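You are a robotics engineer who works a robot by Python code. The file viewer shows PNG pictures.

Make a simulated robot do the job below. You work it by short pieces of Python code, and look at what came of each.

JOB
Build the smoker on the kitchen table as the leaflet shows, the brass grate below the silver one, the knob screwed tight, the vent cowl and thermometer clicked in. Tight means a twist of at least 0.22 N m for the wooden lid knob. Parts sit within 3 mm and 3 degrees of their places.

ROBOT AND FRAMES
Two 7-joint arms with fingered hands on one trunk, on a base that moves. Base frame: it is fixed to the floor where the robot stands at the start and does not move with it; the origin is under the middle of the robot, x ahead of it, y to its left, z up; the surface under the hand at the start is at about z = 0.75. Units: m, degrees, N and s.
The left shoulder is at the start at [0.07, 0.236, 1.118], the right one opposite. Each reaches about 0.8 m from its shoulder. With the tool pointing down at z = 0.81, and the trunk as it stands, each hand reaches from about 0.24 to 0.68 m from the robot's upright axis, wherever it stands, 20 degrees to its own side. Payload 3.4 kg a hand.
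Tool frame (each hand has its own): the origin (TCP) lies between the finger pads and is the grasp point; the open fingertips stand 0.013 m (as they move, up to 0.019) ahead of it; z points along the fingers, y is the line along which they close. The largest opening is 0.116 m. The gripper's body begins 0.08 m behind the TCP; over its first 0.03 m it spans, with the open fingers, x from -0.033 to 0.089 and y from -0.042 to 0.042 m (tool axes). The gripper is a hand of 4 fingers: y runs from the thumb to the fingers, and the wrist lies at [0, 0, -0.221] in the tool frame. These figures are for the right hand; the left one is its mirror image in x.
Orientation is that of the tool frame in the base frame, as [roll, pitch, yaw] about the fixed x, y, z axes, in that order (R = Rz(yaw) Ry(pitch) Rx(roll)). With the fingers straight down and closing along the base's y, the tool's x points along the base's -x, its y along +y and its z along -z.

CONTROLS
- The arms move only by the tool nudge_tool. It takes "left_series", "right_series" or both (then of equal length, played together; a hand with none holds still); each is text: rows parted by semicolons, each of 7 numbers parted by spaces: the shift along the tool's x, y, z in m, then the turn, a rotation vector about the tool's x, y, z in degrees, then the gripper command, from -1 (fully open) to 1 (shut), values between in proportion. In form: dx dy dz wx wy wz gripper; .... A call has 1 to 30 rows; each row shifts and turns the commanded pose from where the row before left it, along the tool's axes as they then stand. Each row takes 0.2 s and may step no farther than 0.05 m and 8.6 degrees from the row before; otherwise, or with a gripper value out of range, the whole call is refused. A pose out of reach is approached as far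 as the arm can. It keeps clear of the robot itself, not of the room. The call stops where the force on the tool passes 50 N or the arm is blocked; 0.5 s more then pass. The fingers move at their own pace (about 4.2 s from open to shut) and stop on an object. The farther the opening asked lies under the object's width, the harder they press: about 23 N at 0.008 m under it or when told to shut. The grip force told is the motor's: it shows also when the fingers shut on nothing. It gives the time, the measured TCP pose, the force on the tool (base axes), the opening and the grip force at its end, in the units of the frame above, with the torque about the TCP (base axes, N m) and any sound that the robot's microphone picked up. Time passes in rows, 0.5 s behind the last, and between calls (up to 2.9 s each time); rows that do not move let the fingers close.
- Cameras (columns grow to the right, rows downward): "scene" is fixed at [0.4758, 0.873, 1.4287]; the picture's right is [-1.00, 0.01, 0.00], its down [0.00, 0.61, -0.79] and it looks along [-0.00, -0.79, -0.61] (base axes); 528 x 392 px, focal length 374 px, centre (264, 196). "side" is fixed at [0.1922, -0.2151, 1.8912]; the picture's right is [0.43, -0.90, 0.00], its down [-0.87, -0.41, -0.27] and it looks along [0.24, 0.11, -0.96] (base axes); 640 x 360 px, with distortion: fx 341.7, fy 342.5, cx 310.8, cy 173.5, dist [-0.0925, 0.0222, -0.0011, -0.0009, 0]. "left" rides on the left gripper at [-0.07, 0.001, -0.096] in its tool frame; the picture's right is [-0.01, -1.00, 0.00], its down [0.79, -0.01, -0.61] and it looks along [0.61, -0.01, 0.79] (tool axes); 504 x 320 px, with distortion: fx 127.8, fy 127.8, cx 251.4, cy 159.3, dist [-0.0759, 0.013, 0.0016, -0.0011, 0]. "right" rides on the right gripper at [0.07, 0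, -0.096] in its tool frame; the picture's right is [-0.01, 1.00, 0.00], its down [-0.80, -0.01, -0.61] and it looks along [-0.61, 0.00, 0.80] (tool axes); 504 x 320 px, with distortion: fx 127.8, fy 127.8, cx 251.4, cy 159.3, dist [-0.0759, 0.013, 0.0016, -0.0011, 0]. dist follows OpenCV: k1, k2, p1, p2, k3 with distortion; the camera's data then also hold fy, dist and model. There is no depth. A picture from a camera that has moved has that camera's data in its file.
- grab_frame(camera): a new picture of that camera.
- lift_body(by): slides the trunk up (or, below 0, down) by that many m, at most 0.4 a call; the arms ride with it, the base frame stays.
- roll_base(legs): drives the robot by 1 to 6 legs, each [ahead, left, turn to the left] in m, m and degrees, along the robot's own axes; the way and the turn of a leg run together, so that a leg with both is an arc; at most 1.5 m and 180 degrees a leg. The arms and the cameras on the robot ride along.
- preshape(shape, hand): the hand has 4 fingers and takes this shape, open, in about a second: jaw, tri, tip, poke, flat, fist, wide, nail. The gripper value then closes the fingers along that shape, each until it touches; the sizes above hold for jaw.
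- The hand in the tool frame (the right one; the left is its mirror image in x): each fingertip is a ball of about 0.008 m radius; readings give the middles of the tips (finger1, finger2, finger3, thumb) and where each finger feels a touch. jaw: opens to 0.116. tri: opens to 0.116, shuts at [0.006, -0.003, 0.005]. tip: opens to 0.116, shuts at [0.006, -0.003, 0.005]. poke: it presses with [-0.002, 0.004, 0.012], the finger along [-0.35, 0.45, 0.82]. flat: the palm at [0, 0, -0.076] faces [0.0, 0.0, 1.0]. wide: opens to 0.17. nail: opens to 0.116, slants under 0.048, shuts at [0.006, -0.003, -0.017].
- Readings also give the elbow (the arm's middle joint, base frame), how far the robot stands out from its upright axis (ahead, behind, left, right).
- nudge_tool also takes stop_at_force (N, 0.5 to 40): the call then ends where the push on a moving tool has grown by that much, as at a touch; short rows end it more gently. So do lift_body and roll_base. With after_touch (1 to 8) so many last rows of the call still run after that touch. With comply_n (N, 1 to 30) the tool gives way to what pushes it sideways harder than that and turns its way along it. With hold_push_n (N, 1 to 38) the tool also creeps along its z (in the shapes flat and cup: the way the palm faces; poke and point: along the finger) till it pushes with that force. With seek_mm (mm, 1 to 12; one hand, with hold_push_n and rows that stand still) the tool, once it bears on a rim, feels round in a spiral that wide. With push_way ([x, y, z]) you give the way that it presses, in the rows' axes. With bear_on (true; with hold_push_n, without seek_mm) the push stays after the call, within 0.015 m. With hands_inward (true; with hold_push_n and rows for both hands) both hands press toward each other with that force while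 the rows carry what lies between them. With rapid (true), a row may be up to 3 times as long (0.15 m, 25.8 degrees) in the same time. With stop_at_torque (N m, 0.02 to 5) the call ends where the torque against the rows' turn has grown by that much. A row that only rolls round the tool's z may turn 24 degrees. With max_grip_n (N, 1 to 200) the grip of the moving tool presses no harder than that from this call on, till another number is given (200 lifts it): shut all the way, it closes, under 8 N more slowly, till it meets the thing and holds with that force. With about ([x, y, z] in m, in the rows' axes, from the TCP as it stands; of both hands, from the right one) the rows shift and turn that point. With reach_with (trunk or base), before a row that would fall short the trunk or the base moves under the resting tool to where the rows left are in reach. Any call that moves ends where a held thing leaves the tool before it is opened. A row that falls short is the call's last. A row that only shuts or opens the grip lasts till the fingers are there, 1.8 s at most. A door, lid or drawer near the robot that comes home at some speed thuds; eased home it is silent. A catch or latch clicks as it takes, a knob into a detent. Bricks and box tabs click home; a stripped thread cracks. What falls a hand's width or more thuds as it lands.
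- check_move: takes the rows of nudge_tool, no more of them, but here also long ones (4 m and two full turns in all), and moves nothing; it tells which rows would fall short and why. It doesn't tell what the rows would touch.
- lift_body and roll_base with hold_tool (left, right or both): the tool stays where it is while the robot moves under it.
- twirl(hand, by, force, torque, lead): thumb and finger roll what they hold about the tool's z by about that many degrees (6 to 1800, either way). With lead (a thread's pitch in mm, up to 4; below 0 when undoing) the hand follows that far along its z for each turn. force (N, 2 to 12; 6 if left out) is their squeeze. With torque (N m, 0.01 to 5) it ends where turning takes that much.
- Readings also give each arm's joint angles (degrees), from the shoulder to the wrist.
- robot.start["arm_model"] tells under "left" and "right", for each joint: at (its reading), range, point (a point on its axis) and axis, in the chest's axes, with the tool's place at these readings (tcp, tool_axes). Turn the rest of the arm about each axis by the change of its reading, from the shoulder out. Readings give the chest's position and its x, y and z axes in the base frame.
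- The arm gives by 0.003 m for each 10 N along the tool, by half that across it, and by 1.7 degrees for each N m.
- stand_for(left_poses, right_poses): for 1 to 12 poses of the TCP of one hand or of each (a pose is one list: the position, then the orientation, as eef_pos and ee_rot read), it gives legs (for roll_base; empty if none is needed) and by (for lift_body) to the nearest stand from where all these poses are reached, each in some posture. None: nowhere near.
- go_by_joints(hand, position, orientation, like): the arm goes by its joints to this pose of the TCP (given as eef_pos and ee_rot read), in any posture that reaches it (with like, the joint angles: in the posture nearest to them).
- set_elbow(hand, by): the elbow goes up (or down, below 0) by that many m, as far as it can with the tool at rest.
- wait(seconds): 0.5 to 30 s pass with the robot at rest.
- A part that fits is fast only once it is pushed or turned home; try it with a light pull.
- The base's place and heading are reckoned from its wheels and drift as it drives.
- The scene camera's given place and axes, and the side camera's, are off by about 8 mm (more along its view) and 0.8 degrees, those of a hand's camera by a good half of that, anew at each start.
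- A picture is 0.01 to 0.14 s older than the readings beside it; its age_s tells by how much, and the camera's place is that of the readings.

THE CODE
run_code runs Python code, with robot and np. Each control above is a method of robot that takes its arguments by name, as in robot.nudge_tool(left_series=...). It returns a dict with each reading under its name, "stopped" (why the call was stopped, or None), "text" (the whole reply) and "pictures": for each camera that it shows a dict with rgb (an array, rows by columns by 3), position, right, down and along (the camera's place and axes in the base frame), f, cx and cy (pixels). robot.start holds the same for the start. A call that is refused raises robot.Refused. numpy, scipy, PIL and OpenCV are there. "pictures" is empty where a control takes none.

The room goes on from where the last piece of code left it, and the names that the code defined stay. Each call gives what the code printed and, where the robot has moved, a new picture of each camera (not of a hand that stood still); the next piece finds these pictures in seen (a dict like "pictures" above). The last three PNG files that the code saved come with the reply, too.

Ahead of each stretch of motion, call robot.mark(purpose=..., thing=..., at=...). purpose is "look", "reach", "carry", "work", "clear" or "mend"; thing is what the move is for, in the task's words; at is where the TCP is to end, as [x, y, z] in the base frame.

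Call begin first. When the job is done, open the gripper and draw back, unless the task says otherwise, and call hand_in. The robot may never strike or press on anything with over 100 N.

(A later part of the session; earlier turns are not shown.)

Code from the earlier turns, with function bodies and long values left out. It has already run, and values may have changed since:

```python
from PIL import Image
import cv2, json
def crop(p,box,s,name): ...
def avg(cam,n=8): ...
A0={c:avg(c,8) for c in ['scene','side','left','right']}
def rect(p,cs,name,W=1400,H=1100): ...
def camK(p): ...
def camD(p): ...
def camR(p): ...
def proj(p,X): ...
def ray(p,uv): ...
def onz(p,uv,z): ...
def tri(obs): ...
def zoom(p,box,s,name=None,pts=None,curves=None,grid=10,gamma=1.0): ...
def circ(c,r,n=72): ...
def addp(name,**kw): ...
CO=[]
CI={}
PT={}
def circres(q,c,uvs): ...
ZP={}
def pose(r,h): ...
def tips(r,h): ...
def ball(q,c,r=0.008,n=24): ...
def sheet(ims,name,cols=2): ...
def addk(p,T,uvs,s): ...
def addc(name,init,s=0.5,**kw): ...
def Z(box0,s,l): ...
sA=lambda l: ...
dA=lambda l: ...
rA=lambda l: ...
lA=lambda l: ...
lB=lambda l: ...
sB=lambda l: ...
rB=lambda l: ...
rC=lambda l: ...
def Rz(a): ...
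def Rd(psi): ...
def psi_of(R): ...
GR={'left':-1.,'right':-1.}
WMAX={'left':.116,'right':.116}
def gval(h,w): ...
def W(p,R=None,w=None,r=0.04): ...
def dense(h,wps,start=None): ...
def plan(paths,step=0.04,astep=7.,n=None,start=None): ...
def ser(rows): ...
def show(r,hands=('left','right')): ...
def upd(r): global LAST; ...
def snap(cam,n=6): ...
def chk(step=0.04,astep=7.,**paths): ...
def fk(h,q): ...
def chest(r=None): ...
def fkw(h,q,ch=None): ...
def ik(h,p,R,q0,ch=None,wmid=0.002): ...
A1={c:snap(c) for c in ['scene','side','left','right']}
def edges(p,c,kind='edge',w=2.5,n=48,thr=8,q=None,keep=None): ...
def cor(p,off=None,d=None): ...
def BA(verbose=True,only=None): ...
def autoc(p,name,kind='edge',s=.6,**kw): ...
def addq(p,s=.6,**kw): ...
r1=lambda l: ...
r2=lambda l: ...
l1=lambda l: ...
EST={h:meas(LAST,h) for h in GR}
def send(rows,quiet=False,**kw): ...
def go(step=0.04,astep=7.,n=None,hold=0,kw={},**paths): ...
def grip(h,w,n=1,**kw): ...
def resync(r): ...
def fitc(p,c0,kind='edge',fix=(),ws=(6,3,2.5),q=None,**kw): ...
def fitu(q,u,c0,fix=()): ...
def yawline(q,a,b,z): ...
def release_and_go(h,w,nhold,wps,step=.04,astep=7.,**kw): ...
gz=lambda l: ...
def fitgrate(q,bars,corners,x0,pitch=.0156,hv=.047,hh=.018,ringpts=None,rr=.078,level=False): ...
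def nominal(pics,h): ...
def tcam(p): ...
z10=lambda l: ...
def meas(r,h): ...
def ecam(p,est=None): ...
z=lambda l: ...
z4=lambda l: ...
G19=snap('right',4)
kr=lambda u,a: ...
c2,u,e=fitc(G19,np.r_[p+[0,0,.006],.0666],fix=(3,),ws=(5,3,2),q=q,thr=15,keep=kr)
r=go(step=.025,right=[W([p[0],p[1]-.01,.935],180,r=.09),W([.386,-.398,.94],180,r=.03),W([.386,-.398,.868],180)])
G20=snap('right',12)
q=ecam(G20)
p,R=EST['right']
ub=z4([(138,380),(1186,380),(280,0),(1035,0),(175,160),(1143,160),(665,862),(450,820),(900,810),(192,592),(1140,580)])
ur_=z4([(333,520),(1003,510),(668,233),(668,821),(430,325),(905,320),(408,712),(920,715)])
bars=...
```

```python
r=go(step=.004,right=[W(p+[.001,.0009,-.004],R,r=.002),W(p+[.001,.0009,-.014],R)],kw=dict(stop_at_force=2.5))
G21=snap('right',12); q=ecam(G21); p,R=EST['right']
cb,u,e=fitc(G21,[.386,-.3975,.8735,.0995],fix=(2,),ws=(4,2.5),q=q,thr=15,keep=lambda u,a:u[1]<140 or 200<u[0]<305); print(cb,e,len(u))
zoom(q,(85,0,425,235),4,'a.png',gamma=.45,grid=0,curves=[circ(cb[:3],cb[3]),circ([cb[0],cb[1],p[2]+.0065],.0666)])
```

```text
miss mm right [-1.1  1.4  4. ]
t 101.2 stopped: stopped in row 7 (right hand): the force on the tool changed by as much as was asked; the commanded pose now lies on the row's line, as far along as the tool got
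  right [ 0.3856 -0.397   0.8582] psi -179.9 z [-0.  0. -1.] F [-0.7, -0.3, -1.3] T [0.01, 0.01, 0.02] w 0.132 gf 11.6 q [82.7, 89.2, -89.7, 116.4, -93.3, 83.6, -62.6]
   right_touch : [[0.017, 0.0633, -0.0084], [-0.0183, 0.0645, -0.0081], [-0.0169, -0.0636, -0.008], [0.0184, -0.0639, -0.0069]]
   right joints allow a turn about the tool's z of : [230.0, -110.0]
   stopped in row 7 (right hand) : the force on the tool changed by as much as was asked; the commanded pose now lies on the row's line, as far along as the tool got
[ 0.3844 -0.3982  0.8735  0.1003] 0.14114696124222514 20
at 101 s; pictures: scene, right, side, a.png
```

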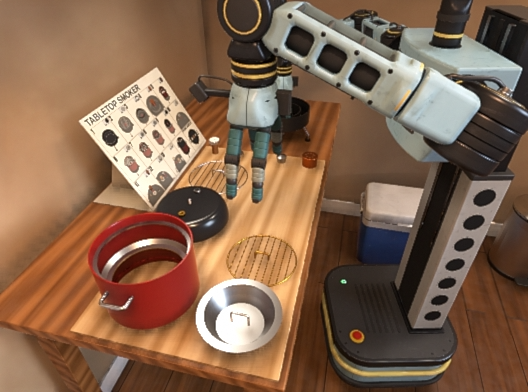

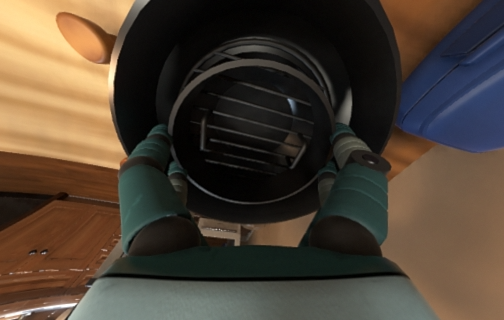

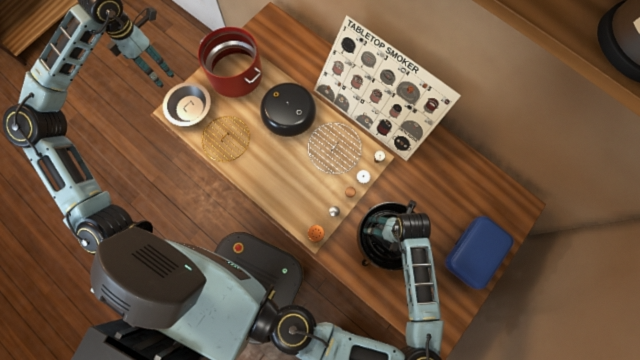

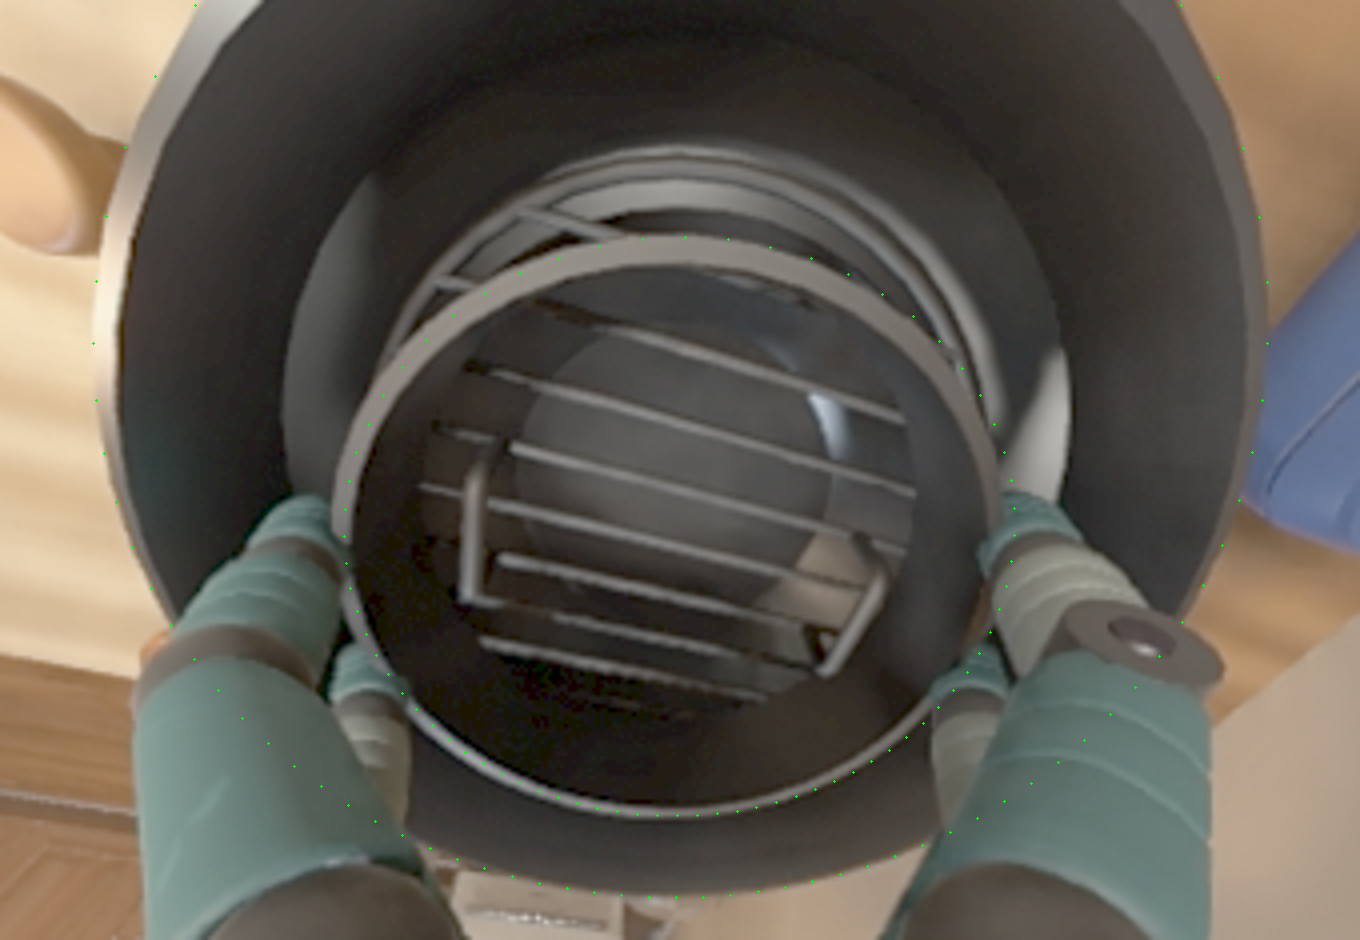

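```python
robot.mark(purpose='clear',thing='charcoal ring',at=[p[0],p[1],.92])
r=grip('right',.148,1)
G22=snap('right',6); q=ecam(G22); p,R=EST['right']
cb,u,e=fitc(G22,[.385,-.398,.8735,.0995],fix=(2,),ws=(4,2.5),q=q,thr=15,keep=lambda u,a:u[1]<140 or 200<u[0]<305); print(cb,e,len(u))
c2,u,e=fitc(G22,np.r_[p+R@[-.0008,0,-.0065],.0666],fix=(3,),ws=(3,2),q=q,thr=5,keep=kr); print(c2,e,len(u))
robot.mark(purpose='reach',thing='chip cup',at=[.305,-.19,.785])
r=go(right=[W([p[0],p[1],.925],180,r=.035),W([.305,-.19,.915],140,.12,r=.05),W([.305,-.19,.845],135)])
r=upd(robot.preshape(shape='tri',hand='right')); WMAX['right']=.116; GR['right']=-1; print(r['right_fingertips'],r['right_grip_width'])
G23=snap('right',6); zoom(ecam(G23),(160,50,350,200),6,'a.png',gamma=.7,pts=[PT['cup']])
```

```text
miss mm right [0.1 0.  0.2]
t 102.3 stopped: None
  right [ 0.3856 -0.397   0.8585] psi -180.0 z [ 0.    -0.002 -1.   ] F [-0.6, 0.2, -0.2] T [0.02, -0.04, -0.01] w 0.1482 gf 0.0 q [82.8, 89.1, -89.7, 116.4, -93.4, 83.7, -62.6]
   left_mean force : [0.16, -0.09, -0.4]
   right_mean force : [-0.3, -0.26, -0.47]
   right joints allow a turn about the tool's z of : [230.0, -110.0]
[ 0.3847 -0.3981  0.8735  0.1   ] 0.13077428643070624 19
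[ 0.3848 -0.3961  0.8629  0.0666] 0.20877320204955097 26
  miss mm right [0.3 0.3 1.1]
t 105.3 stopped: None
  right [ 0.3047 -0.1899  0.8464] psi 134.9 z [-0.    -0.002 -1.   ] F [1.7, 0.6, 0.4] T [-0.01, 0.01, 0.03] w 0.1194 gf 0.1 q [79.5, 66.7, -91.9, 142.0, -101.7, 86.3, 30.9]
   right joints allow a turn about the tool's z of : [140.0, -200.0]
[[0.0191, 0.0661, 0.0036], [-0.0189, 0.0656, 0.0044], [-0.0192, -0.0664, 0.0037], [0.0187, -0.066, 0.0049]] 0.1155
at 106 s; pictures: scene, right, side, a.png
```

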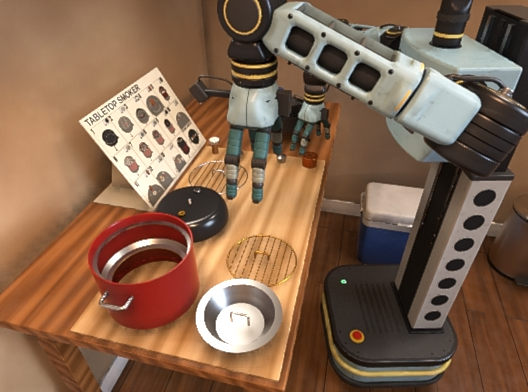

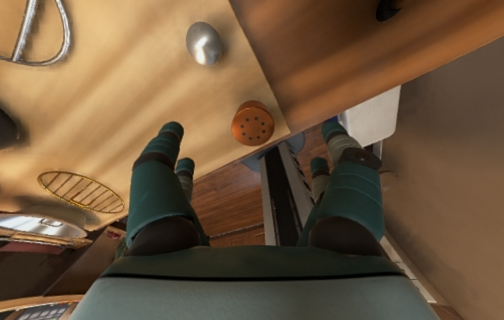

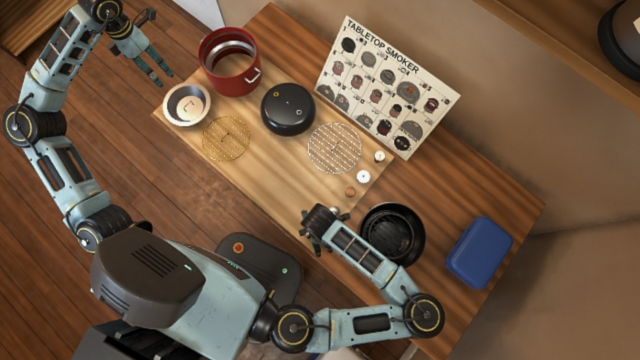

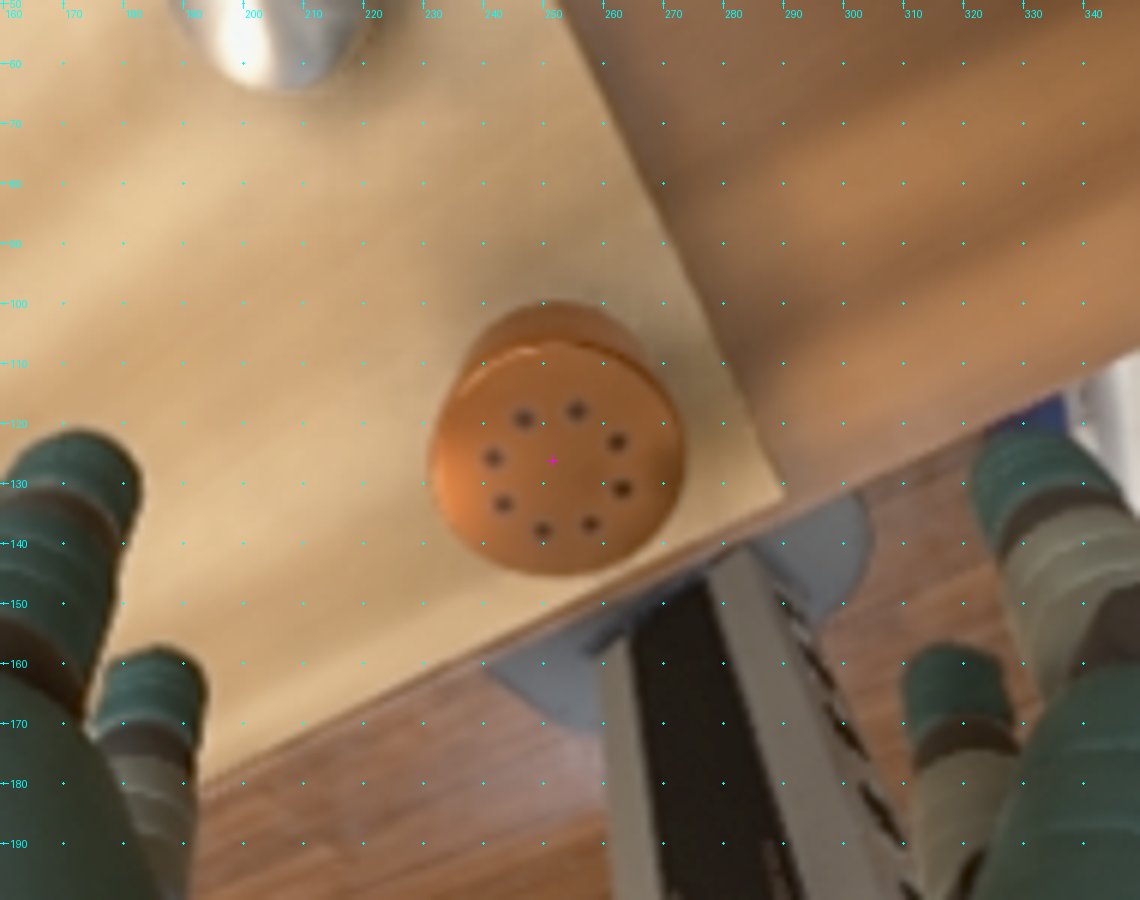

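```python
z6=lambda l:Z((160,50),6,l); q=ecam(G23)
c=fitu(q,z6([(428,460),(687,455),(557,342),(557,577),(465,378),(648,372),(467,543),(650,540)]),[.305,-.19,.789,.026],fix=(2,))
fitu(q,z6([(557,299),(480,333),(635,335)]),[.305,-.19,.7575,.025],fix=(2,3))
r=go(step=.01,right=[W([c[0],c[1],.812],135,.075)]); print(r['right_fingertips'])
```

```text
fit [ 0.3024 -0.1886  0.789   0.0262] rms px 0.25
  fit [ 0.3033 -0.1895  0.7575  0.025 ] rms px 0.12
  miss mm right [ 0.5 -0.1 -0.2]
t 107.9 stopped: None
  right [ 0.303  -0.1886  0.8119] psi 134.9 z [-0.    -0.002 -1.   ] F [0.5, 0.0, -0.8] T [0.0, 0.01, 0.0] w 0.0761 gf 0.0 q [75.0, 65.7, -95.3, 140.5, -108.7, 82.9, 31.3]
   right joints allow a turn about the tool's z of : [140.0, -200.0]
[[0.0198, 0.0444, 0.0042], [-0.0182, 0.0452, 0.0052], [-0.0189, -0.0447, 0.005], [0.0184, -0.0455, 0.0049]]
at 108 s; pictures: scene, right, side
```

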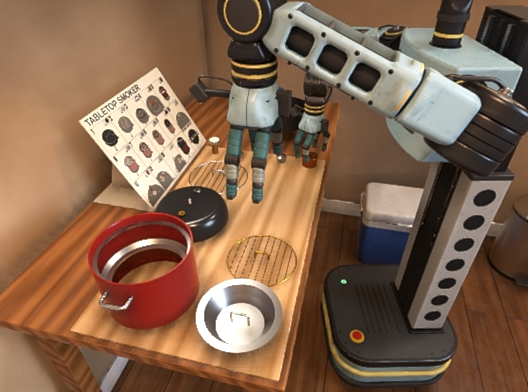

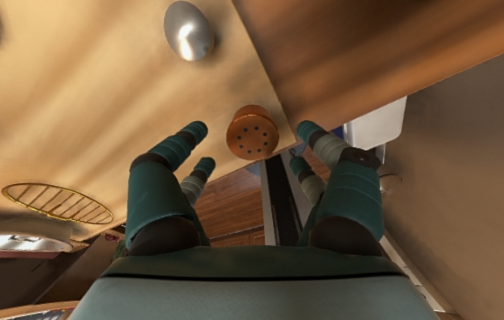

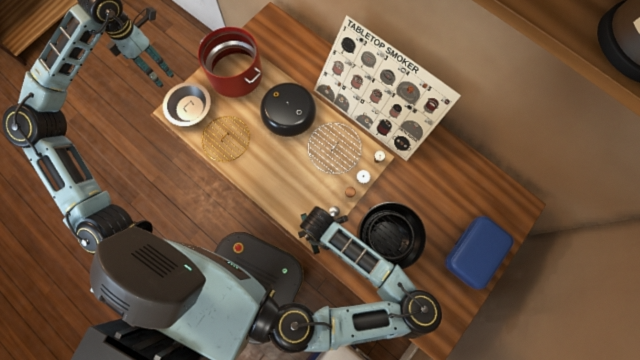

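```python
r=go(step=.012,right=[W([.3028,-.189,.785],135,.062)]); print(r['right_fingertips'])
if not r['stopped'] and not r.get('right_touch'):
    r=grip('right',.03,2,max_grip_n=8); print(r['right_fingertips'])
```

```text
miss mm right [ 0.2 -0.7 -0.5]
t 109.2 stopped: None
  right [ 0.303  -0.1892  0.7849] psi 134.9 z [-0.    -0.002 -1.   ] F [0.1, 0.7, -0.3] T [0.02, 0.0, -0.02] w 0.062 gf 0.0 q [71.6, 64.7, -97.6, 138.2, -113.7, 80.2, 31.3]
   right joints allow a turn about the tool's z of : [140.0, -210.0]
[[0.0193, 0.0392, 0.0047], [-0.019, 0.0392, 0.0056], [-0.0191, -0.0385, 0.004], [0.0189, -0.0394, 0.0053]]
  miss mm right [ 0.2 -0.3 -0.4]
t 110.7 stopped: None
  right [ 0.3031 -0.1891  0.7848] psi 134.9 z [-0.    -0.002 -1.   ] F [0.4, 1.9, 0.0] T [0.04, -0.01, -0.01] w 0.0357 gf 6.6 q [71.6, 64.7, -97.7, 138.3, -113.8, 80.1, 31.3]
   left_mean force : [0.02, 0.13, -0.08]
   right_mean force : [0.04, -0.02, -0.09]
   right_touch : [[0.0152, 0.0219, 0.0047], [-0.0147, 0.0206, 0.0041], [-0.0151, -0.0207, 0.0038], [0.0162, -0.0204, 0.004]]
   right joints allow a turn about the tool's z of : [140.0, -210.0]
[[0.0187, 0.0244, 0.0045], [-0.0188, 0.025, 0.0046], [-0.0186, -0.0249, 0.0037], [0.0187, -0.0257, 0.0037]]
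at 111 s; pictures: scene, right, side
```

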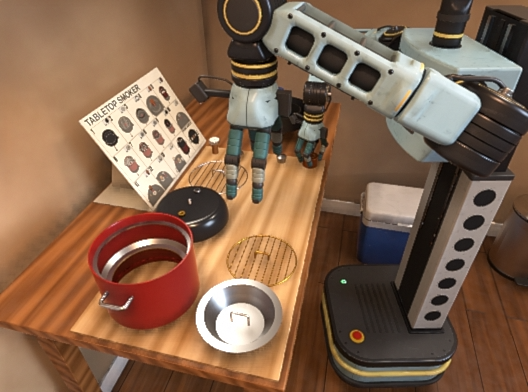

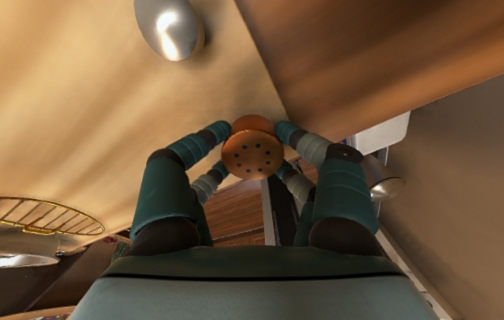

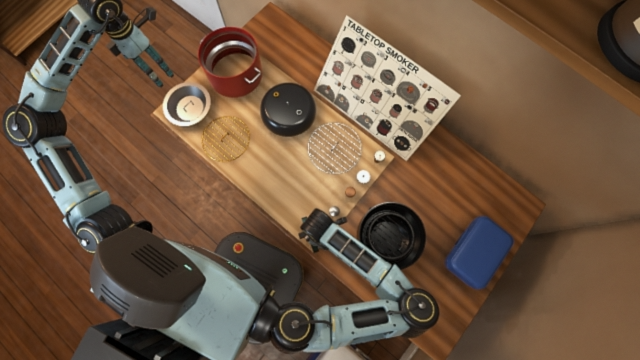

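```python
robot.mark(purpose='carry',thing='chip cup onto the middle of the charcoal grate',at=[.385,-.398,.857])
p,R=EST['right']
r=go(step=.028,right=[W([p[0],p[1],.93],None,r=.07),W([.385,-.398,.935],92,r=.035),W([.385,-.398,.872],92)])
G24=snap('right',12); zoom(cor(G24),(110,0,400,220),4.5,'a.png',gamma=.45,grid=0)
```

```text
miss mm right [ 1.2  0.4 -2.5]
t 114.5 stopped: None
  right [ 0.3865 -0.3979  0.8699] psi 92.2 z [-0.     0.003 -1.   ] F [-0.2, 0.5, -0.3] T [0.01, -0.02, 0.02] w 0.0358 gf 7.9 q [78.8, 89.6, -83.7, 116.4, -92.2, 85.5, 24.6]
   right_touch : [[0.0149, 0.0205, 0.0035], [-0.0147, 0.0199, 0.0044], [-0.0159, -0.0212, 0.0043], [0.0156, -0.0206, 0.0041]]
   right joints allow a turn about the tool's z of : [140.0, -190.0]
at 115 s; pictures: scene, right, side, a.png
```

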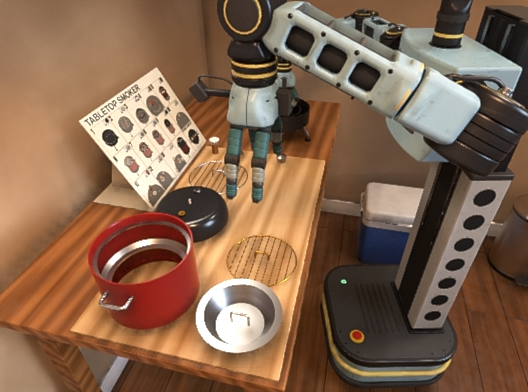

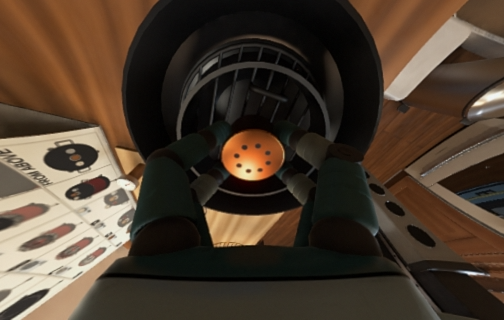

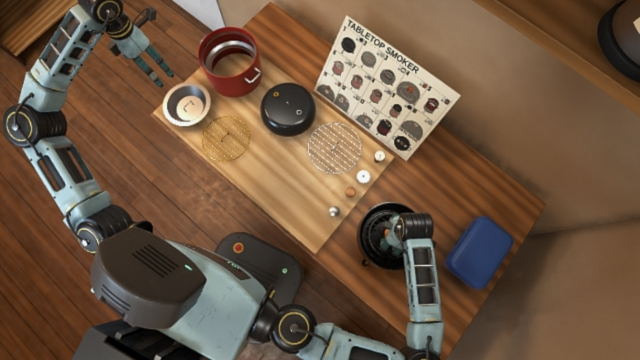

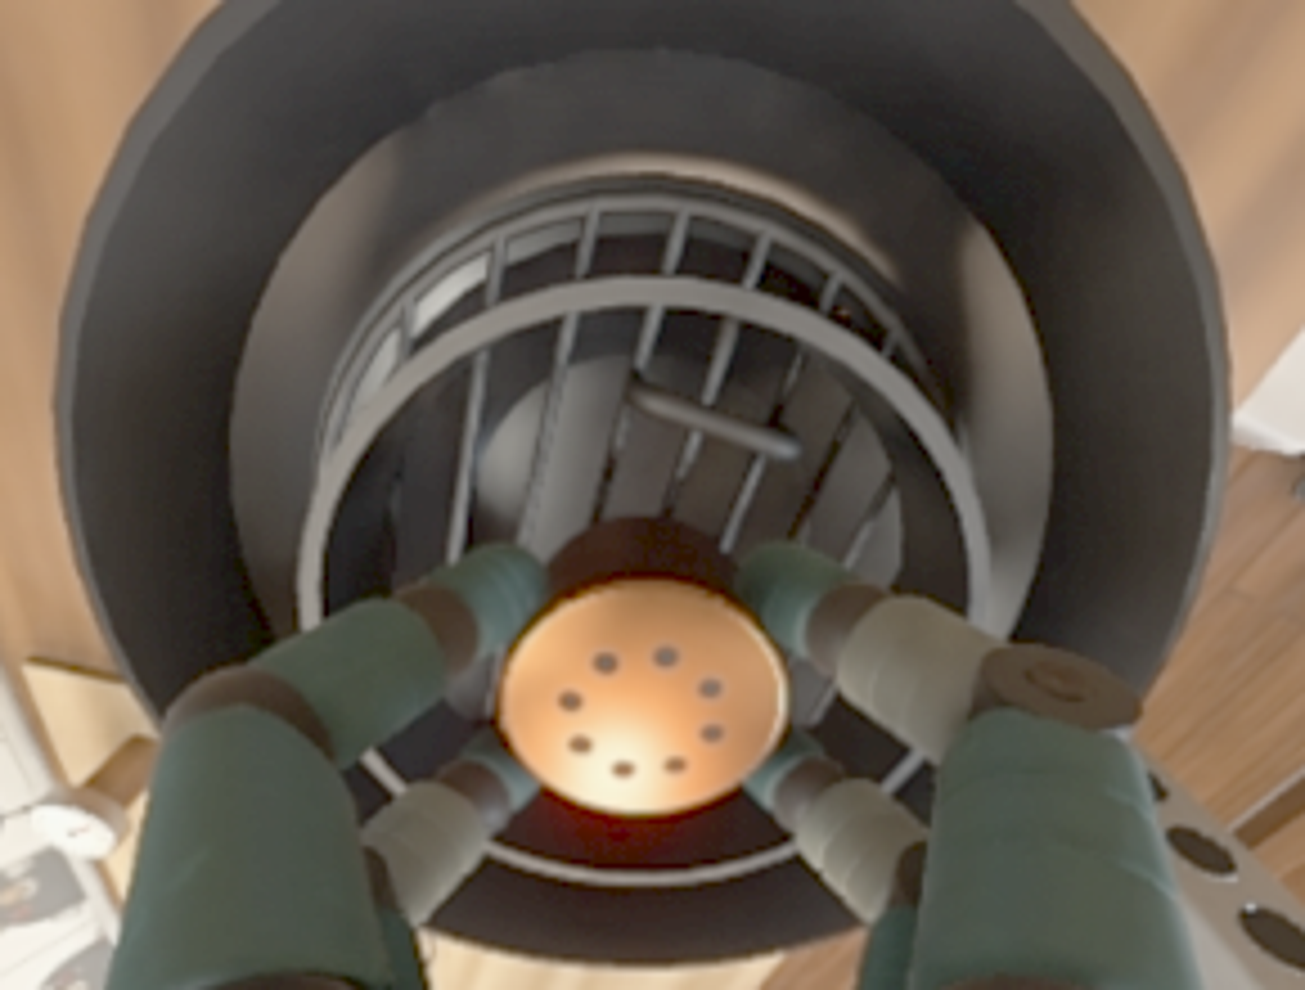

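```python
z45=lambda l:Z((110,0),4.5,l); q=ecam(G24); p,R=EST['right']; print(p)
cb,u,e=fitc(G24,[.385,-.398,.8735,.1],fix=(3,),ws=(4,2.5),q=q,thr=10,keep=lambda u,a:u[1]<150 or 210<u[0]<295); print(cb,e,len(u))
cr_=fitu(q,z45([(297,595),(990,595),(643,275),(643,888),(400,366),(890,368),(358,760),(927,765),(485,858),(800,858)]),[.385,-.398,.865,.0666],fix=(3,))
cu=fitu(q,z45([(499,695),(789,695),(644,576),(644,817),(540,614),(748,614),(540,779),(748,779)]),[.385,-.398,.875,.026],fix=(3,))
cu2=fitu(q,z45([(499,695),(789,695),(644,576),(644,817),(540,614),(748,614),(540,779),(748,779)]),[.385,-.398,p[2]+.004,.026],fix=(2,))
cg=fitu(q,z45([(640,203),(497,236),(408,305),(765,229),(838,272),(892,325),(325,440)]),[.385,-.398,.828,.0775],fix=(2,))
cc=fitu(q,z45([(229,450),(1054,440),(640,47),(385,138),(970,210),(270,630),(1015,630)]),[.386,-.398,.833,.0955],fix=(3,))
def leaf(p,q,name,box=(0,0,1,1),Wd=1400):
    tl,tr,bl=PT['leaftl'],PT['leaftr'],PT['leafbl']; H=int(Wd*(box[3]-box[1])*.302/((box[2]-box[0])*.424))
    a,b=np.meshgrid(np.linspace(box[0],box[2],Wd),np.linspace(box[1],box[3],H)); X=tl+a.reshape(-1,1)*(tr-tl)+b.reshape(-1,1)*(bl-tl)
    U=proj(q,X).astype(np.float32).reshape(H,Wd,2); Image.fromarray(cv2.remap(p['rgb'],U[...,0],U[...,1],cv2.INTER_CUBIC)).save(name)
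leaf(G24,q,'a.png',(0,.3,1.02,1.02))
```

```text
[ 0.3855 -0.3979  0.871 ]
[ 0.3847 -0.3975  0.8745  0.1   ] 0.22596722955302612 24
  fit [ 0.3847 -0.3957  0.8682  0.0666] rms px 0.37
  fit [ 0.385  -0.3982  0.8803  0.026 ] rms px 0.36
  fit [ 0.3848 -0.3941  0.875   0.0277] rms px 0.36
  fit [ 0.3854 -0.3946  0.828   0.0794] rms px 0.46
  fit [ 0.3847 -0.3974  0.8355  0.0955] rms px 0.22
at 115 s; pictures: a.png
```

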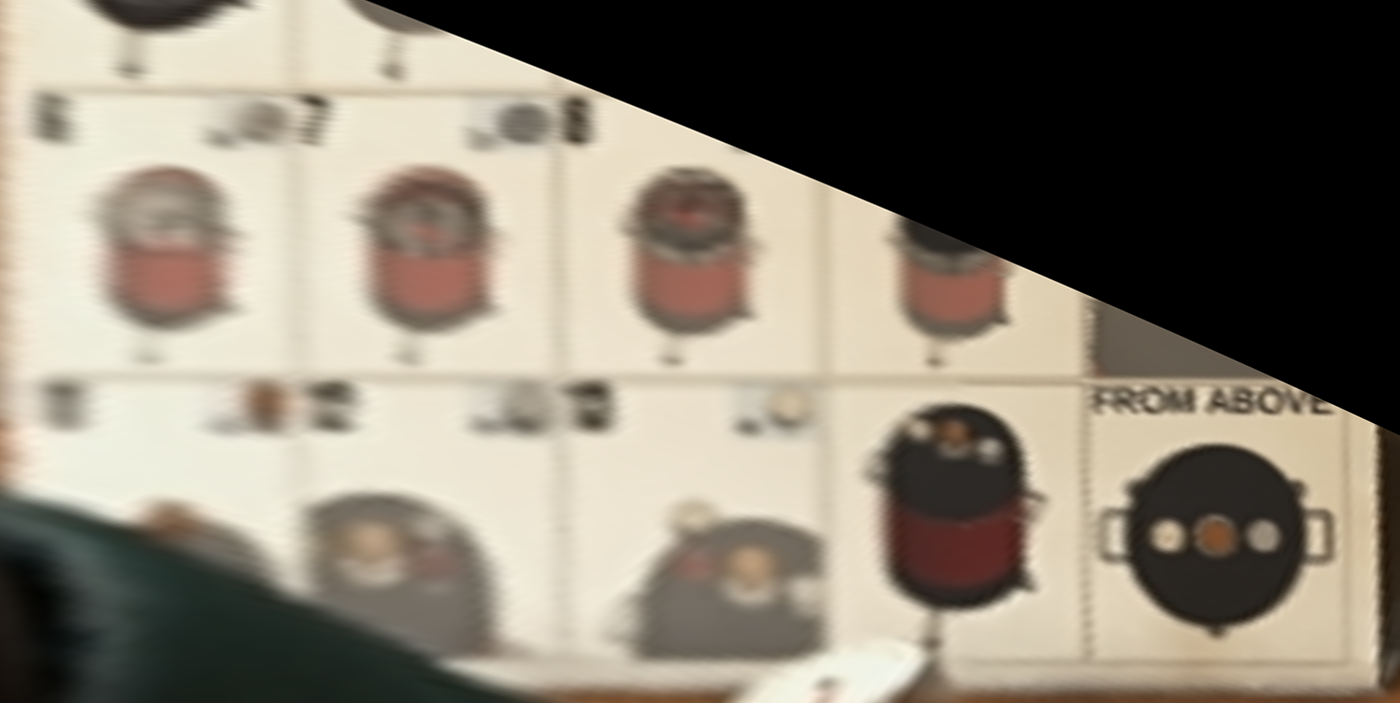

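```python
r=go(step=.005,right=[W(p+[-.0002,.0008,-.006],R,r=.003),W(p+[-.0002,.0008,-.017],R)],kw=dict(stop_at_force=2.5))
robot.mark(purpose='clear',thing='chip cup',at=[p[0],p[1],.92])
r=grip('right',.052,1); print(r['right_fingertips'])
p,R=EST['right']
r=go(step=.02,right=[W([p[0],p[1],.90],R)])
G25=snap('right',12); zoom(cor(G25),(140,0,370,200),5,'a.png',gamma=.45,grid=0)
```

```text
miss mm right [ 0.  -0.4  1.6]
t 116.4 stopped: stopped in row 6 (right hand): the force on the tool changed by as much as was asked; the commanded pose now lies on the row's line, as far along as the tool got
  right [ 0.3853 -0.3973  0.856 ] psi 92.2 z [ 0.002  0.002 -1.   ] F [-0.2, -0.1, -1.6] T [-0.04, 0.04, -0.01] w 0.0358 gf 7.9 q [77.2, 89.4, -84.6, 116.2, -93.4, 83.2, 24.8]
   right_touch : [[0.0145, 0.0196, 0.0042], [-0.0151, 0.0206, 0.004], [-0.0151, -0.0198, 0.0034], [0.0158, -0.02, 0.0045]]
   right joints allow a turn about the tool's z of : [140.0, -190.0]
   stopped in row 6 (right hand) : the force on the tool changed by as much as was asked; the commanded pose now lies on the row's line, as far along as the tool got
  miss mm right [-0.1 -0.1 -0.3]
t 117.4 stopped: None
  right [ 0.3852 -0.3975  0.8556] psi 92.2 z [ 0.002  0.004 -1.   ] F [-0.2, -0.7, 0.1] T [0.0, 0.0, 0.0] w 0.052 gf 0.0 q [77.1, 89.4, -84.6, 116.2, -93.4, 83.1, 24.8]
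   left_mean force : [0.1, 0.21, -0.19]
   right_mean force : [0.21, 0.34, -0.02]
   right joints allow a turn about the tool's z of : [140.0, -190.0]
[[0.019, 0.034, 0.0051], [-0.0188, 0.034, 0.0047], [-0.0191, -0.0336, 0.0046], [0.0195, -0.0343, 0.0045]]
  miss mm right [ 1.  -0.5  0.8]
t 118.9 stopped: None
  right [ 0.3852 -0.3986  0.9014] psi 92.2 z [ 0.002  0.004 -1.   ] F [0.4, 0.1, 0.0] T [0.01, 0.04, 0.02] w 0.0521 gf 0.1 q [80.5, 90.0, -79.6, 116.8, -89.6, 90.5, 24.6]
   right joints allow a turn about the tool's z of : [140.0, -190.0]
at 119 s; pictures: scene, right, side, a.png
```

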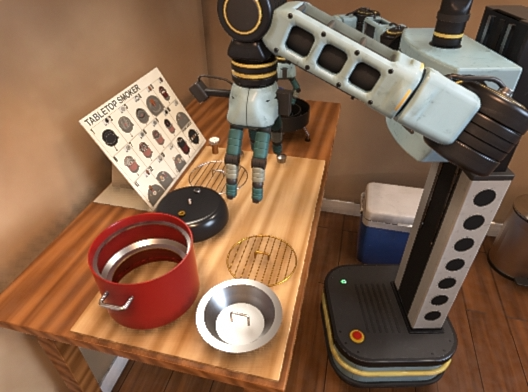

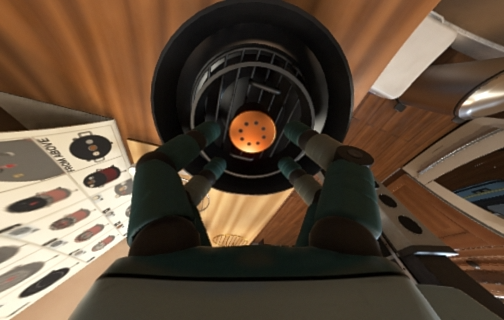

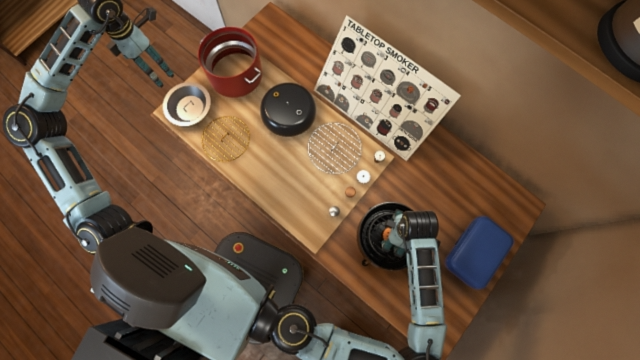

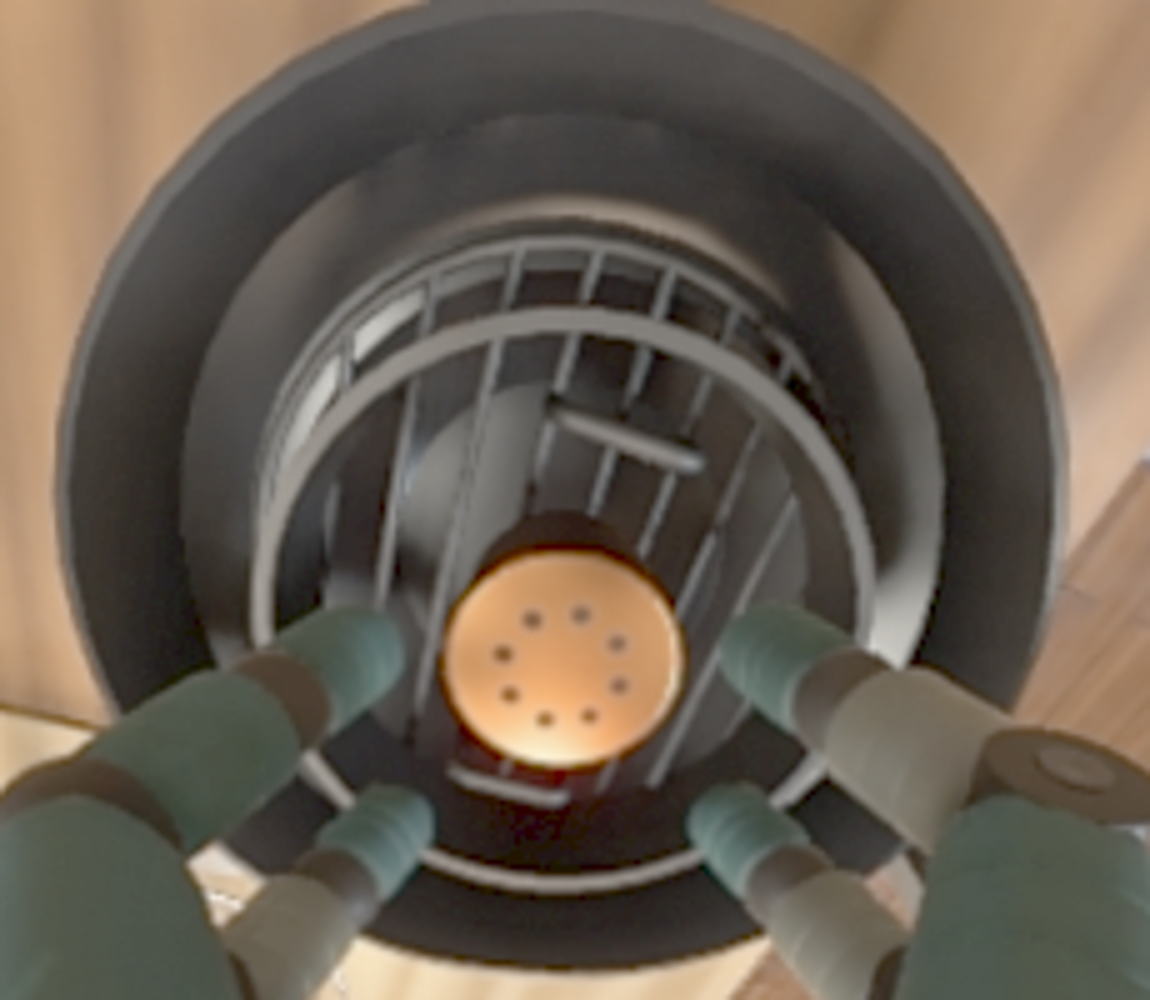

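```python
q=ecam(G25); zz=lambda l:Z((140,0),5,l)
cb,u,e=fitc(G25,[.385,-.398,.8735,.1],fix=(3,),ws=(4,2.5),q=q,thr=10,keep=lambda u,a:u[1]<138 or 212<u[0]<292); print(cb,e,len(u))
fitu(q,zz([(250,600),(877,600),(565,307),(565,893),(345,392),(785,392),(300,768),(828,772)]),[.385,-.398,.865,.0666],fix=(3,))
fitu(q,zz([(441,657),(686,657),(563,548),(563,768),(477,582),(650,582),(477,735),(650,735)]),[.385,-.398,.865,.026],fix=(3,))
S2={c:snap(c,4) for c in('scene','side')}
U_=np.array([np.cos(np.radians(-15)),np.sin(np.radians(-15)),0]); V_=np.array([-U_[1],U_[0],0])
def uv(X): X=np.atleast_2d(X); return np.c_[X@U_,X@V_,X[:,2]]
def xy(u,v,z): return u*U_+v*V_+[0,0,z]
zoom(cor(S2['scene']),(300,150,528,392),4.5,'a.png',gamma=.6,grid=20)
zoom(cor(S2['side']),(150,15,330,175),7,'b.png',gamma=.7)
```

```text
[ 0.3853 -0.3975  0.872   0.1   ] 0.1972891011673159 28
  fit [ 0.3849 -0.3959  0.8674  0.0666] rms px 0.52
  fit [ 0.3853 -0.398   0.8661  0.026 ] rms px 0.16
at 119 s; pictures: a.png, b.png
```

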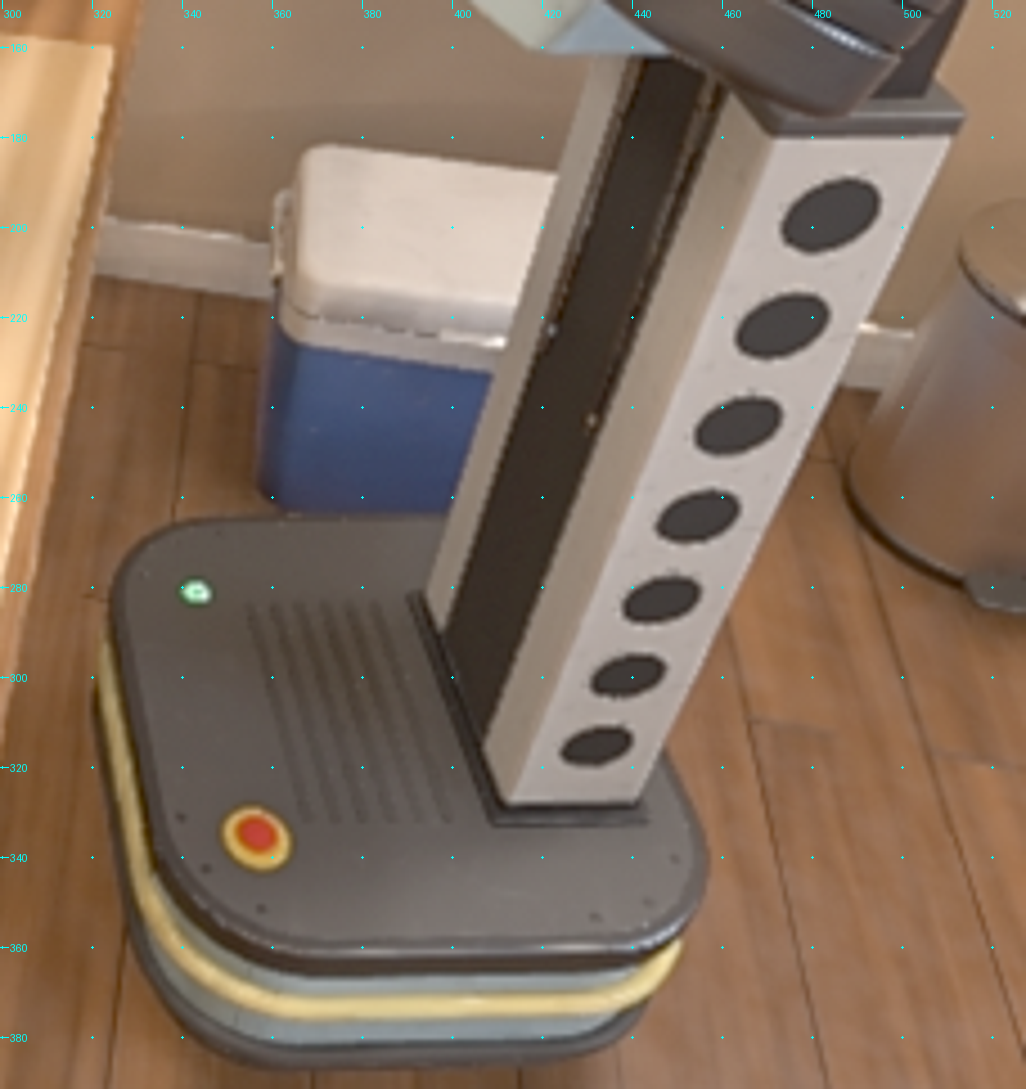

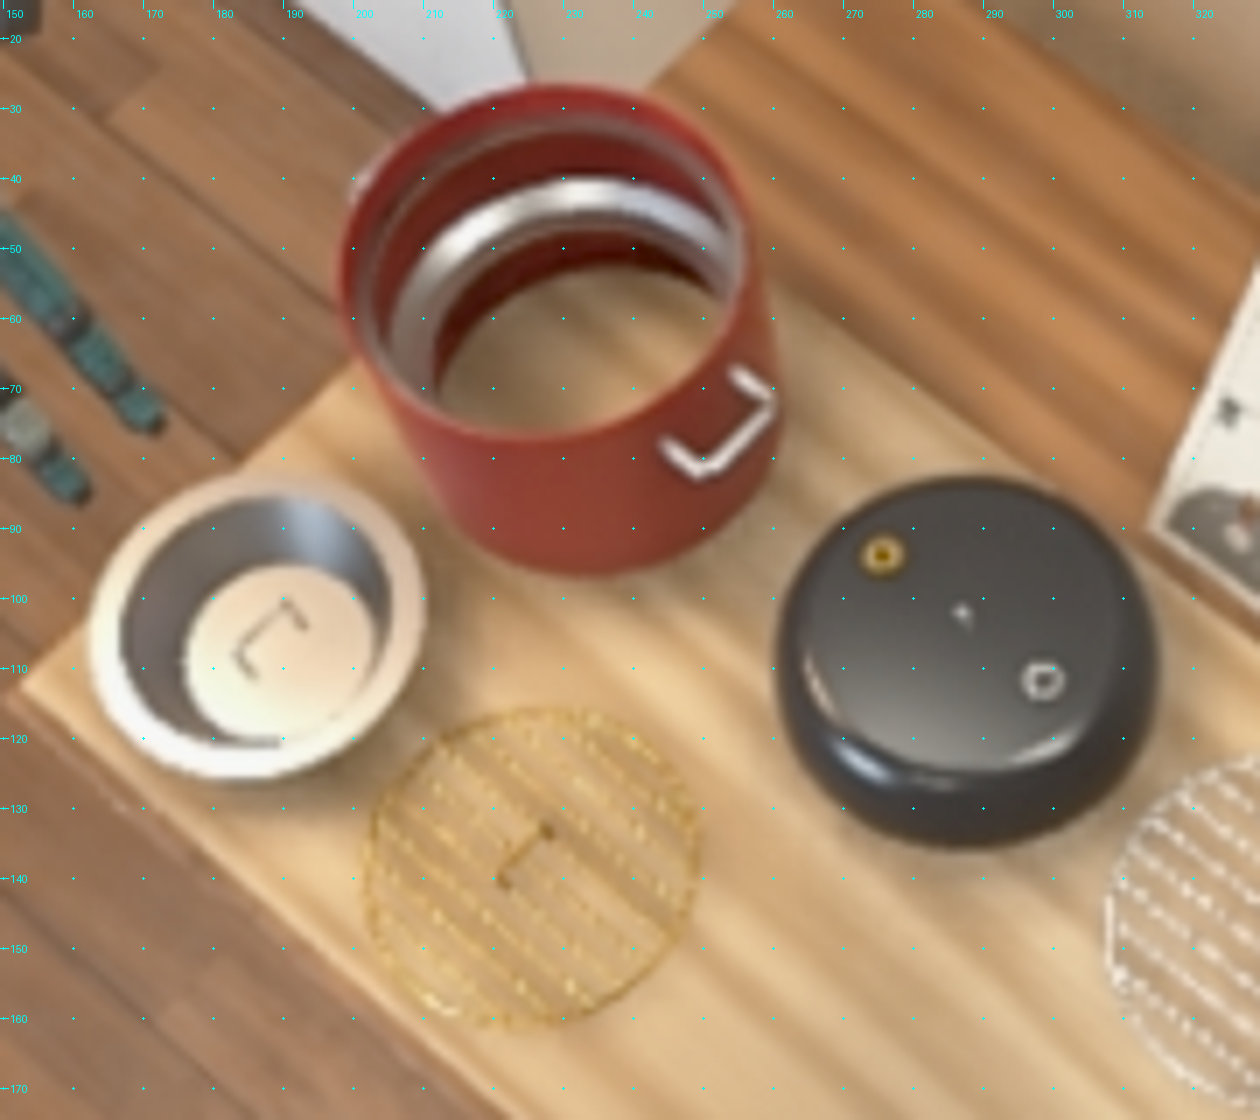

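```python
z7=lambda l:Z((150,15),7,l); sd2=S2['side']
CO.append((sd2,'barrel',np.array(z7([(336,275),(749,245),(560,83),(520,441),(400,140),(700,130),(375,385),(690,375)])),.5))
CO.append((sd2,'barrelbot',np.array(z7([(585,578),(780,420),(720,522),(470,540)])),.5))
CO.append((sd2,'b_low_in',np.array(z7([(600,229),(436,370),(480,275),(720,275)])),.5))
CO.append((sd2,'b_low_out',np.array(z7([(590,178),(389,335),(440,230),(720,222)])),.5))
CO.append((sd2,'b_top_in',np.array(z7([(570,130),(373,300),(425,185),(726,255),(680,165)])),.5))
CO.append((sd2,'b_top_out',np.array(z7([(570,114),(358,295),(412,172),(690,152)])),.5))
CI['b_spig']=np.array([.707,.325,.7575,.088]); CO.append((sd2,'b_spig',np.array(z7([(615,264),(441,395),(490,310),(720,300)])),.5)); CO.append((A0['scene'],'b_spig',np.array(sB([(490,429),(265,535),(350,465),(570,443)])),.5)); ZP['b_spig']=(.7575,.001)
addq(sd2,**dict(zip(['stud','vent','grom','panh1','panh2','hr1','hr2','brh1','brh2','bnl'],z7([(962,611),(1043,680),(883,555),(285,602),(235,654),(772,405),(702,472),(547,829),(501,878),(18,686)]))))
addq(A0['scene'],**dict(zip(['grom','brh1','brh2'],sB([(583,190),(953,383),(1021,393)]))))
addq(A0['right'],**dict(zip(['hr1','hr2','brh1','brh2'],rC([(363,668),(443,597),(545,222),(594,157)]))))
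addq(A1['right'],brh1=(164.3,95),brh2=(170.7,110.7))
BA(only=['stud','vent','grom','panh1','panh2','hr1','hr2','brh1','brh2','barrel','barrelbot','b_low_in','b_low_out','b_top_in','b_top_out','b_spig','pan','lidbot','brass','silver','bowl'])
qs=cor(S2['scene']); qd=cor(sd2)
print('left handle',uv(onz(qs,sB([(207,590),(335,610),(180,645),(295,667)]),PT['hr1'][2])))
print('right handle',uv([PT['hr1'],PT['hr2']]),'barrel',uv(CI['barrel'][:3]))
b=tri([(qs,(356.5,335)),(qd,(237.7,247.2))]); print('button',b)
print('base',onz(qs,[(324,280),(334,335),(400,361),(400,264),(456,335)],b[0][2]-.015))
print('cooler',uv(onz(qs,[(360,262)],0)),'wall',uv(onz(qs,[(325,211),(490,237)],0)),'bin',uv(onz(qs,[(489,258),(522,284)],0)))
```

```text
o scene [ 2.6 -1.6  8.8] [0.41 0.57 0.57]
o side [ 1.3 -2.2 17. ] [ 0.02  0.43 -0.15]
o left [-2.   2.6 -4.1] [-0.03 -0.01  0.02]
o right [-1.1  2.2  8.6] [-0.54  0.26 -0.18]
stud [0.6559 0.0818 0.8285] [0.9 1.1 1.6]
vent [0.6434 0.0318 0.8198] [0.9 1.1 1.8]
panh1 [0.5328 0.4069 0.7902] [1.  1.2 1.1]
panh2 [0.497  0.4147 0.7884] [1.  1.2 1.1]
grom [0.6695 0.1323 0.823 ] [1.4 1.9 2.1]
hr1 [0.6977 0.201  0.8707] [2.7 3.3 3.9]
hr2 [0.6505 0.2147 0.8701] [2.4 3.3 3.6]
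brh1 [0.4839 0.2301 0.7817] [0.9 1.3 1.5]
brh2 [0.452  0.2369 0.7808] [0.9 1.3 1.4]
bowl [ 0.3857 -0.398   0.8743  0.0982] [0.5 0.5 0.9 0.5]
silver [ 0.601  -0.1247  0.7602  0.0924] [0.8 0.9 0.8 0.7]
pan [0.5155 0.4114 0.7962 0.0854] [0.7 0.9 0.7 0.4]
barrel [0.707  0.3257 0.9011 0.1   ] [0.8 1.  0.9 0.5]
barrelbot [0.7074 0.326  0.7655 0.0989] [1.  1.3 2.2 1.1]
lidbot [0.6594 0.0858 0.7708 0.101 ] [1.1 1.  1.7 1. ]
b_top_out [0.7084 0.3267 0.8859 0.0936] [1.  1.4 1.7 1.4]
b_top_in [0.7082 0.3278 0.8808 0.0876] [0.9 1.2 1.2 0.8]
b_low_out [0.7088 0.3265 0.8316 0.0942] [1.1 1.5 2.6 1.9]
b_low_in [0.7086 0.3227 0.8133 0.0769] [1.  1.4 2.4 1.1]
brass [0.4693 0.2351 0.7594 0.0833] [0.6 0.7 0.5 0.5]
b_spig [0.7096 0.3255 0.7577 0.0923] [1.3 1.6 1.  1.3]
d right [-0.1  0.  -0.3] [-0.04  0.01  0.01]
d left [-0.   1.1 -0.3] [-0.04  0.   -0.05]
d right [ 0.3  0.2 -0.5] [ 0.02  0.04 -0.02]
d left [ 0.4 -0.2  0. ] [0.01 0.02 0.06]
d left [-0.4 -0.5  0.3] [ 0.02 -0.02 -0.  ]
d right [-0.2 -0.1  0.2] [-0.01 -0.01  0.  ]
d right [0.1 0.1 0.3] [-0.02  0.   -0.  ]
d right [ 0.  -0.2  0.3] [ 0.01 -0.   -0.  ]
d right [-0.1  0.   0.2] [-0.   -0.01 -0.  ]
rms 0.7087502256653999
left handle [[0.6216 0.5996 0.8707]
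 [0.5714 0.5965 0.8707]
 [0.6172 0.6235 0.8707]
 [0.5724 0.6221 0.8707]]
right handle [[0.6219 0.3747 0.8707]
 [0.5728 0.3758 0.8701]] barrel [[0.5986 0.4976 0.9011]]
button (array([0.1394, 0.1227, 0.2532]), [array([-0.1, -0. ]), array([-0.1,  0.1])])
base [[ 0.2127 -0.1366  0.2382]
 [ 0.214   0.1117  0.2382]
 [ 0.0112  0.2119  0.2382]
 [-0.1221 -0.2164  0.2382]
 [-0.2157  0.1205  0.2382]]
cooler [[ 0.0771 -0.4467  0.    ]] wall [[ 0.298  -0.8166  0.    ]
 [-0.6107 -0.8066  0.    ]] bin [[-0.5699 -0.6343  0.    ]
 [-0.6855 -0.4872  0.    ]]
at 119 s; pictures: none, as the robot has not moved
```

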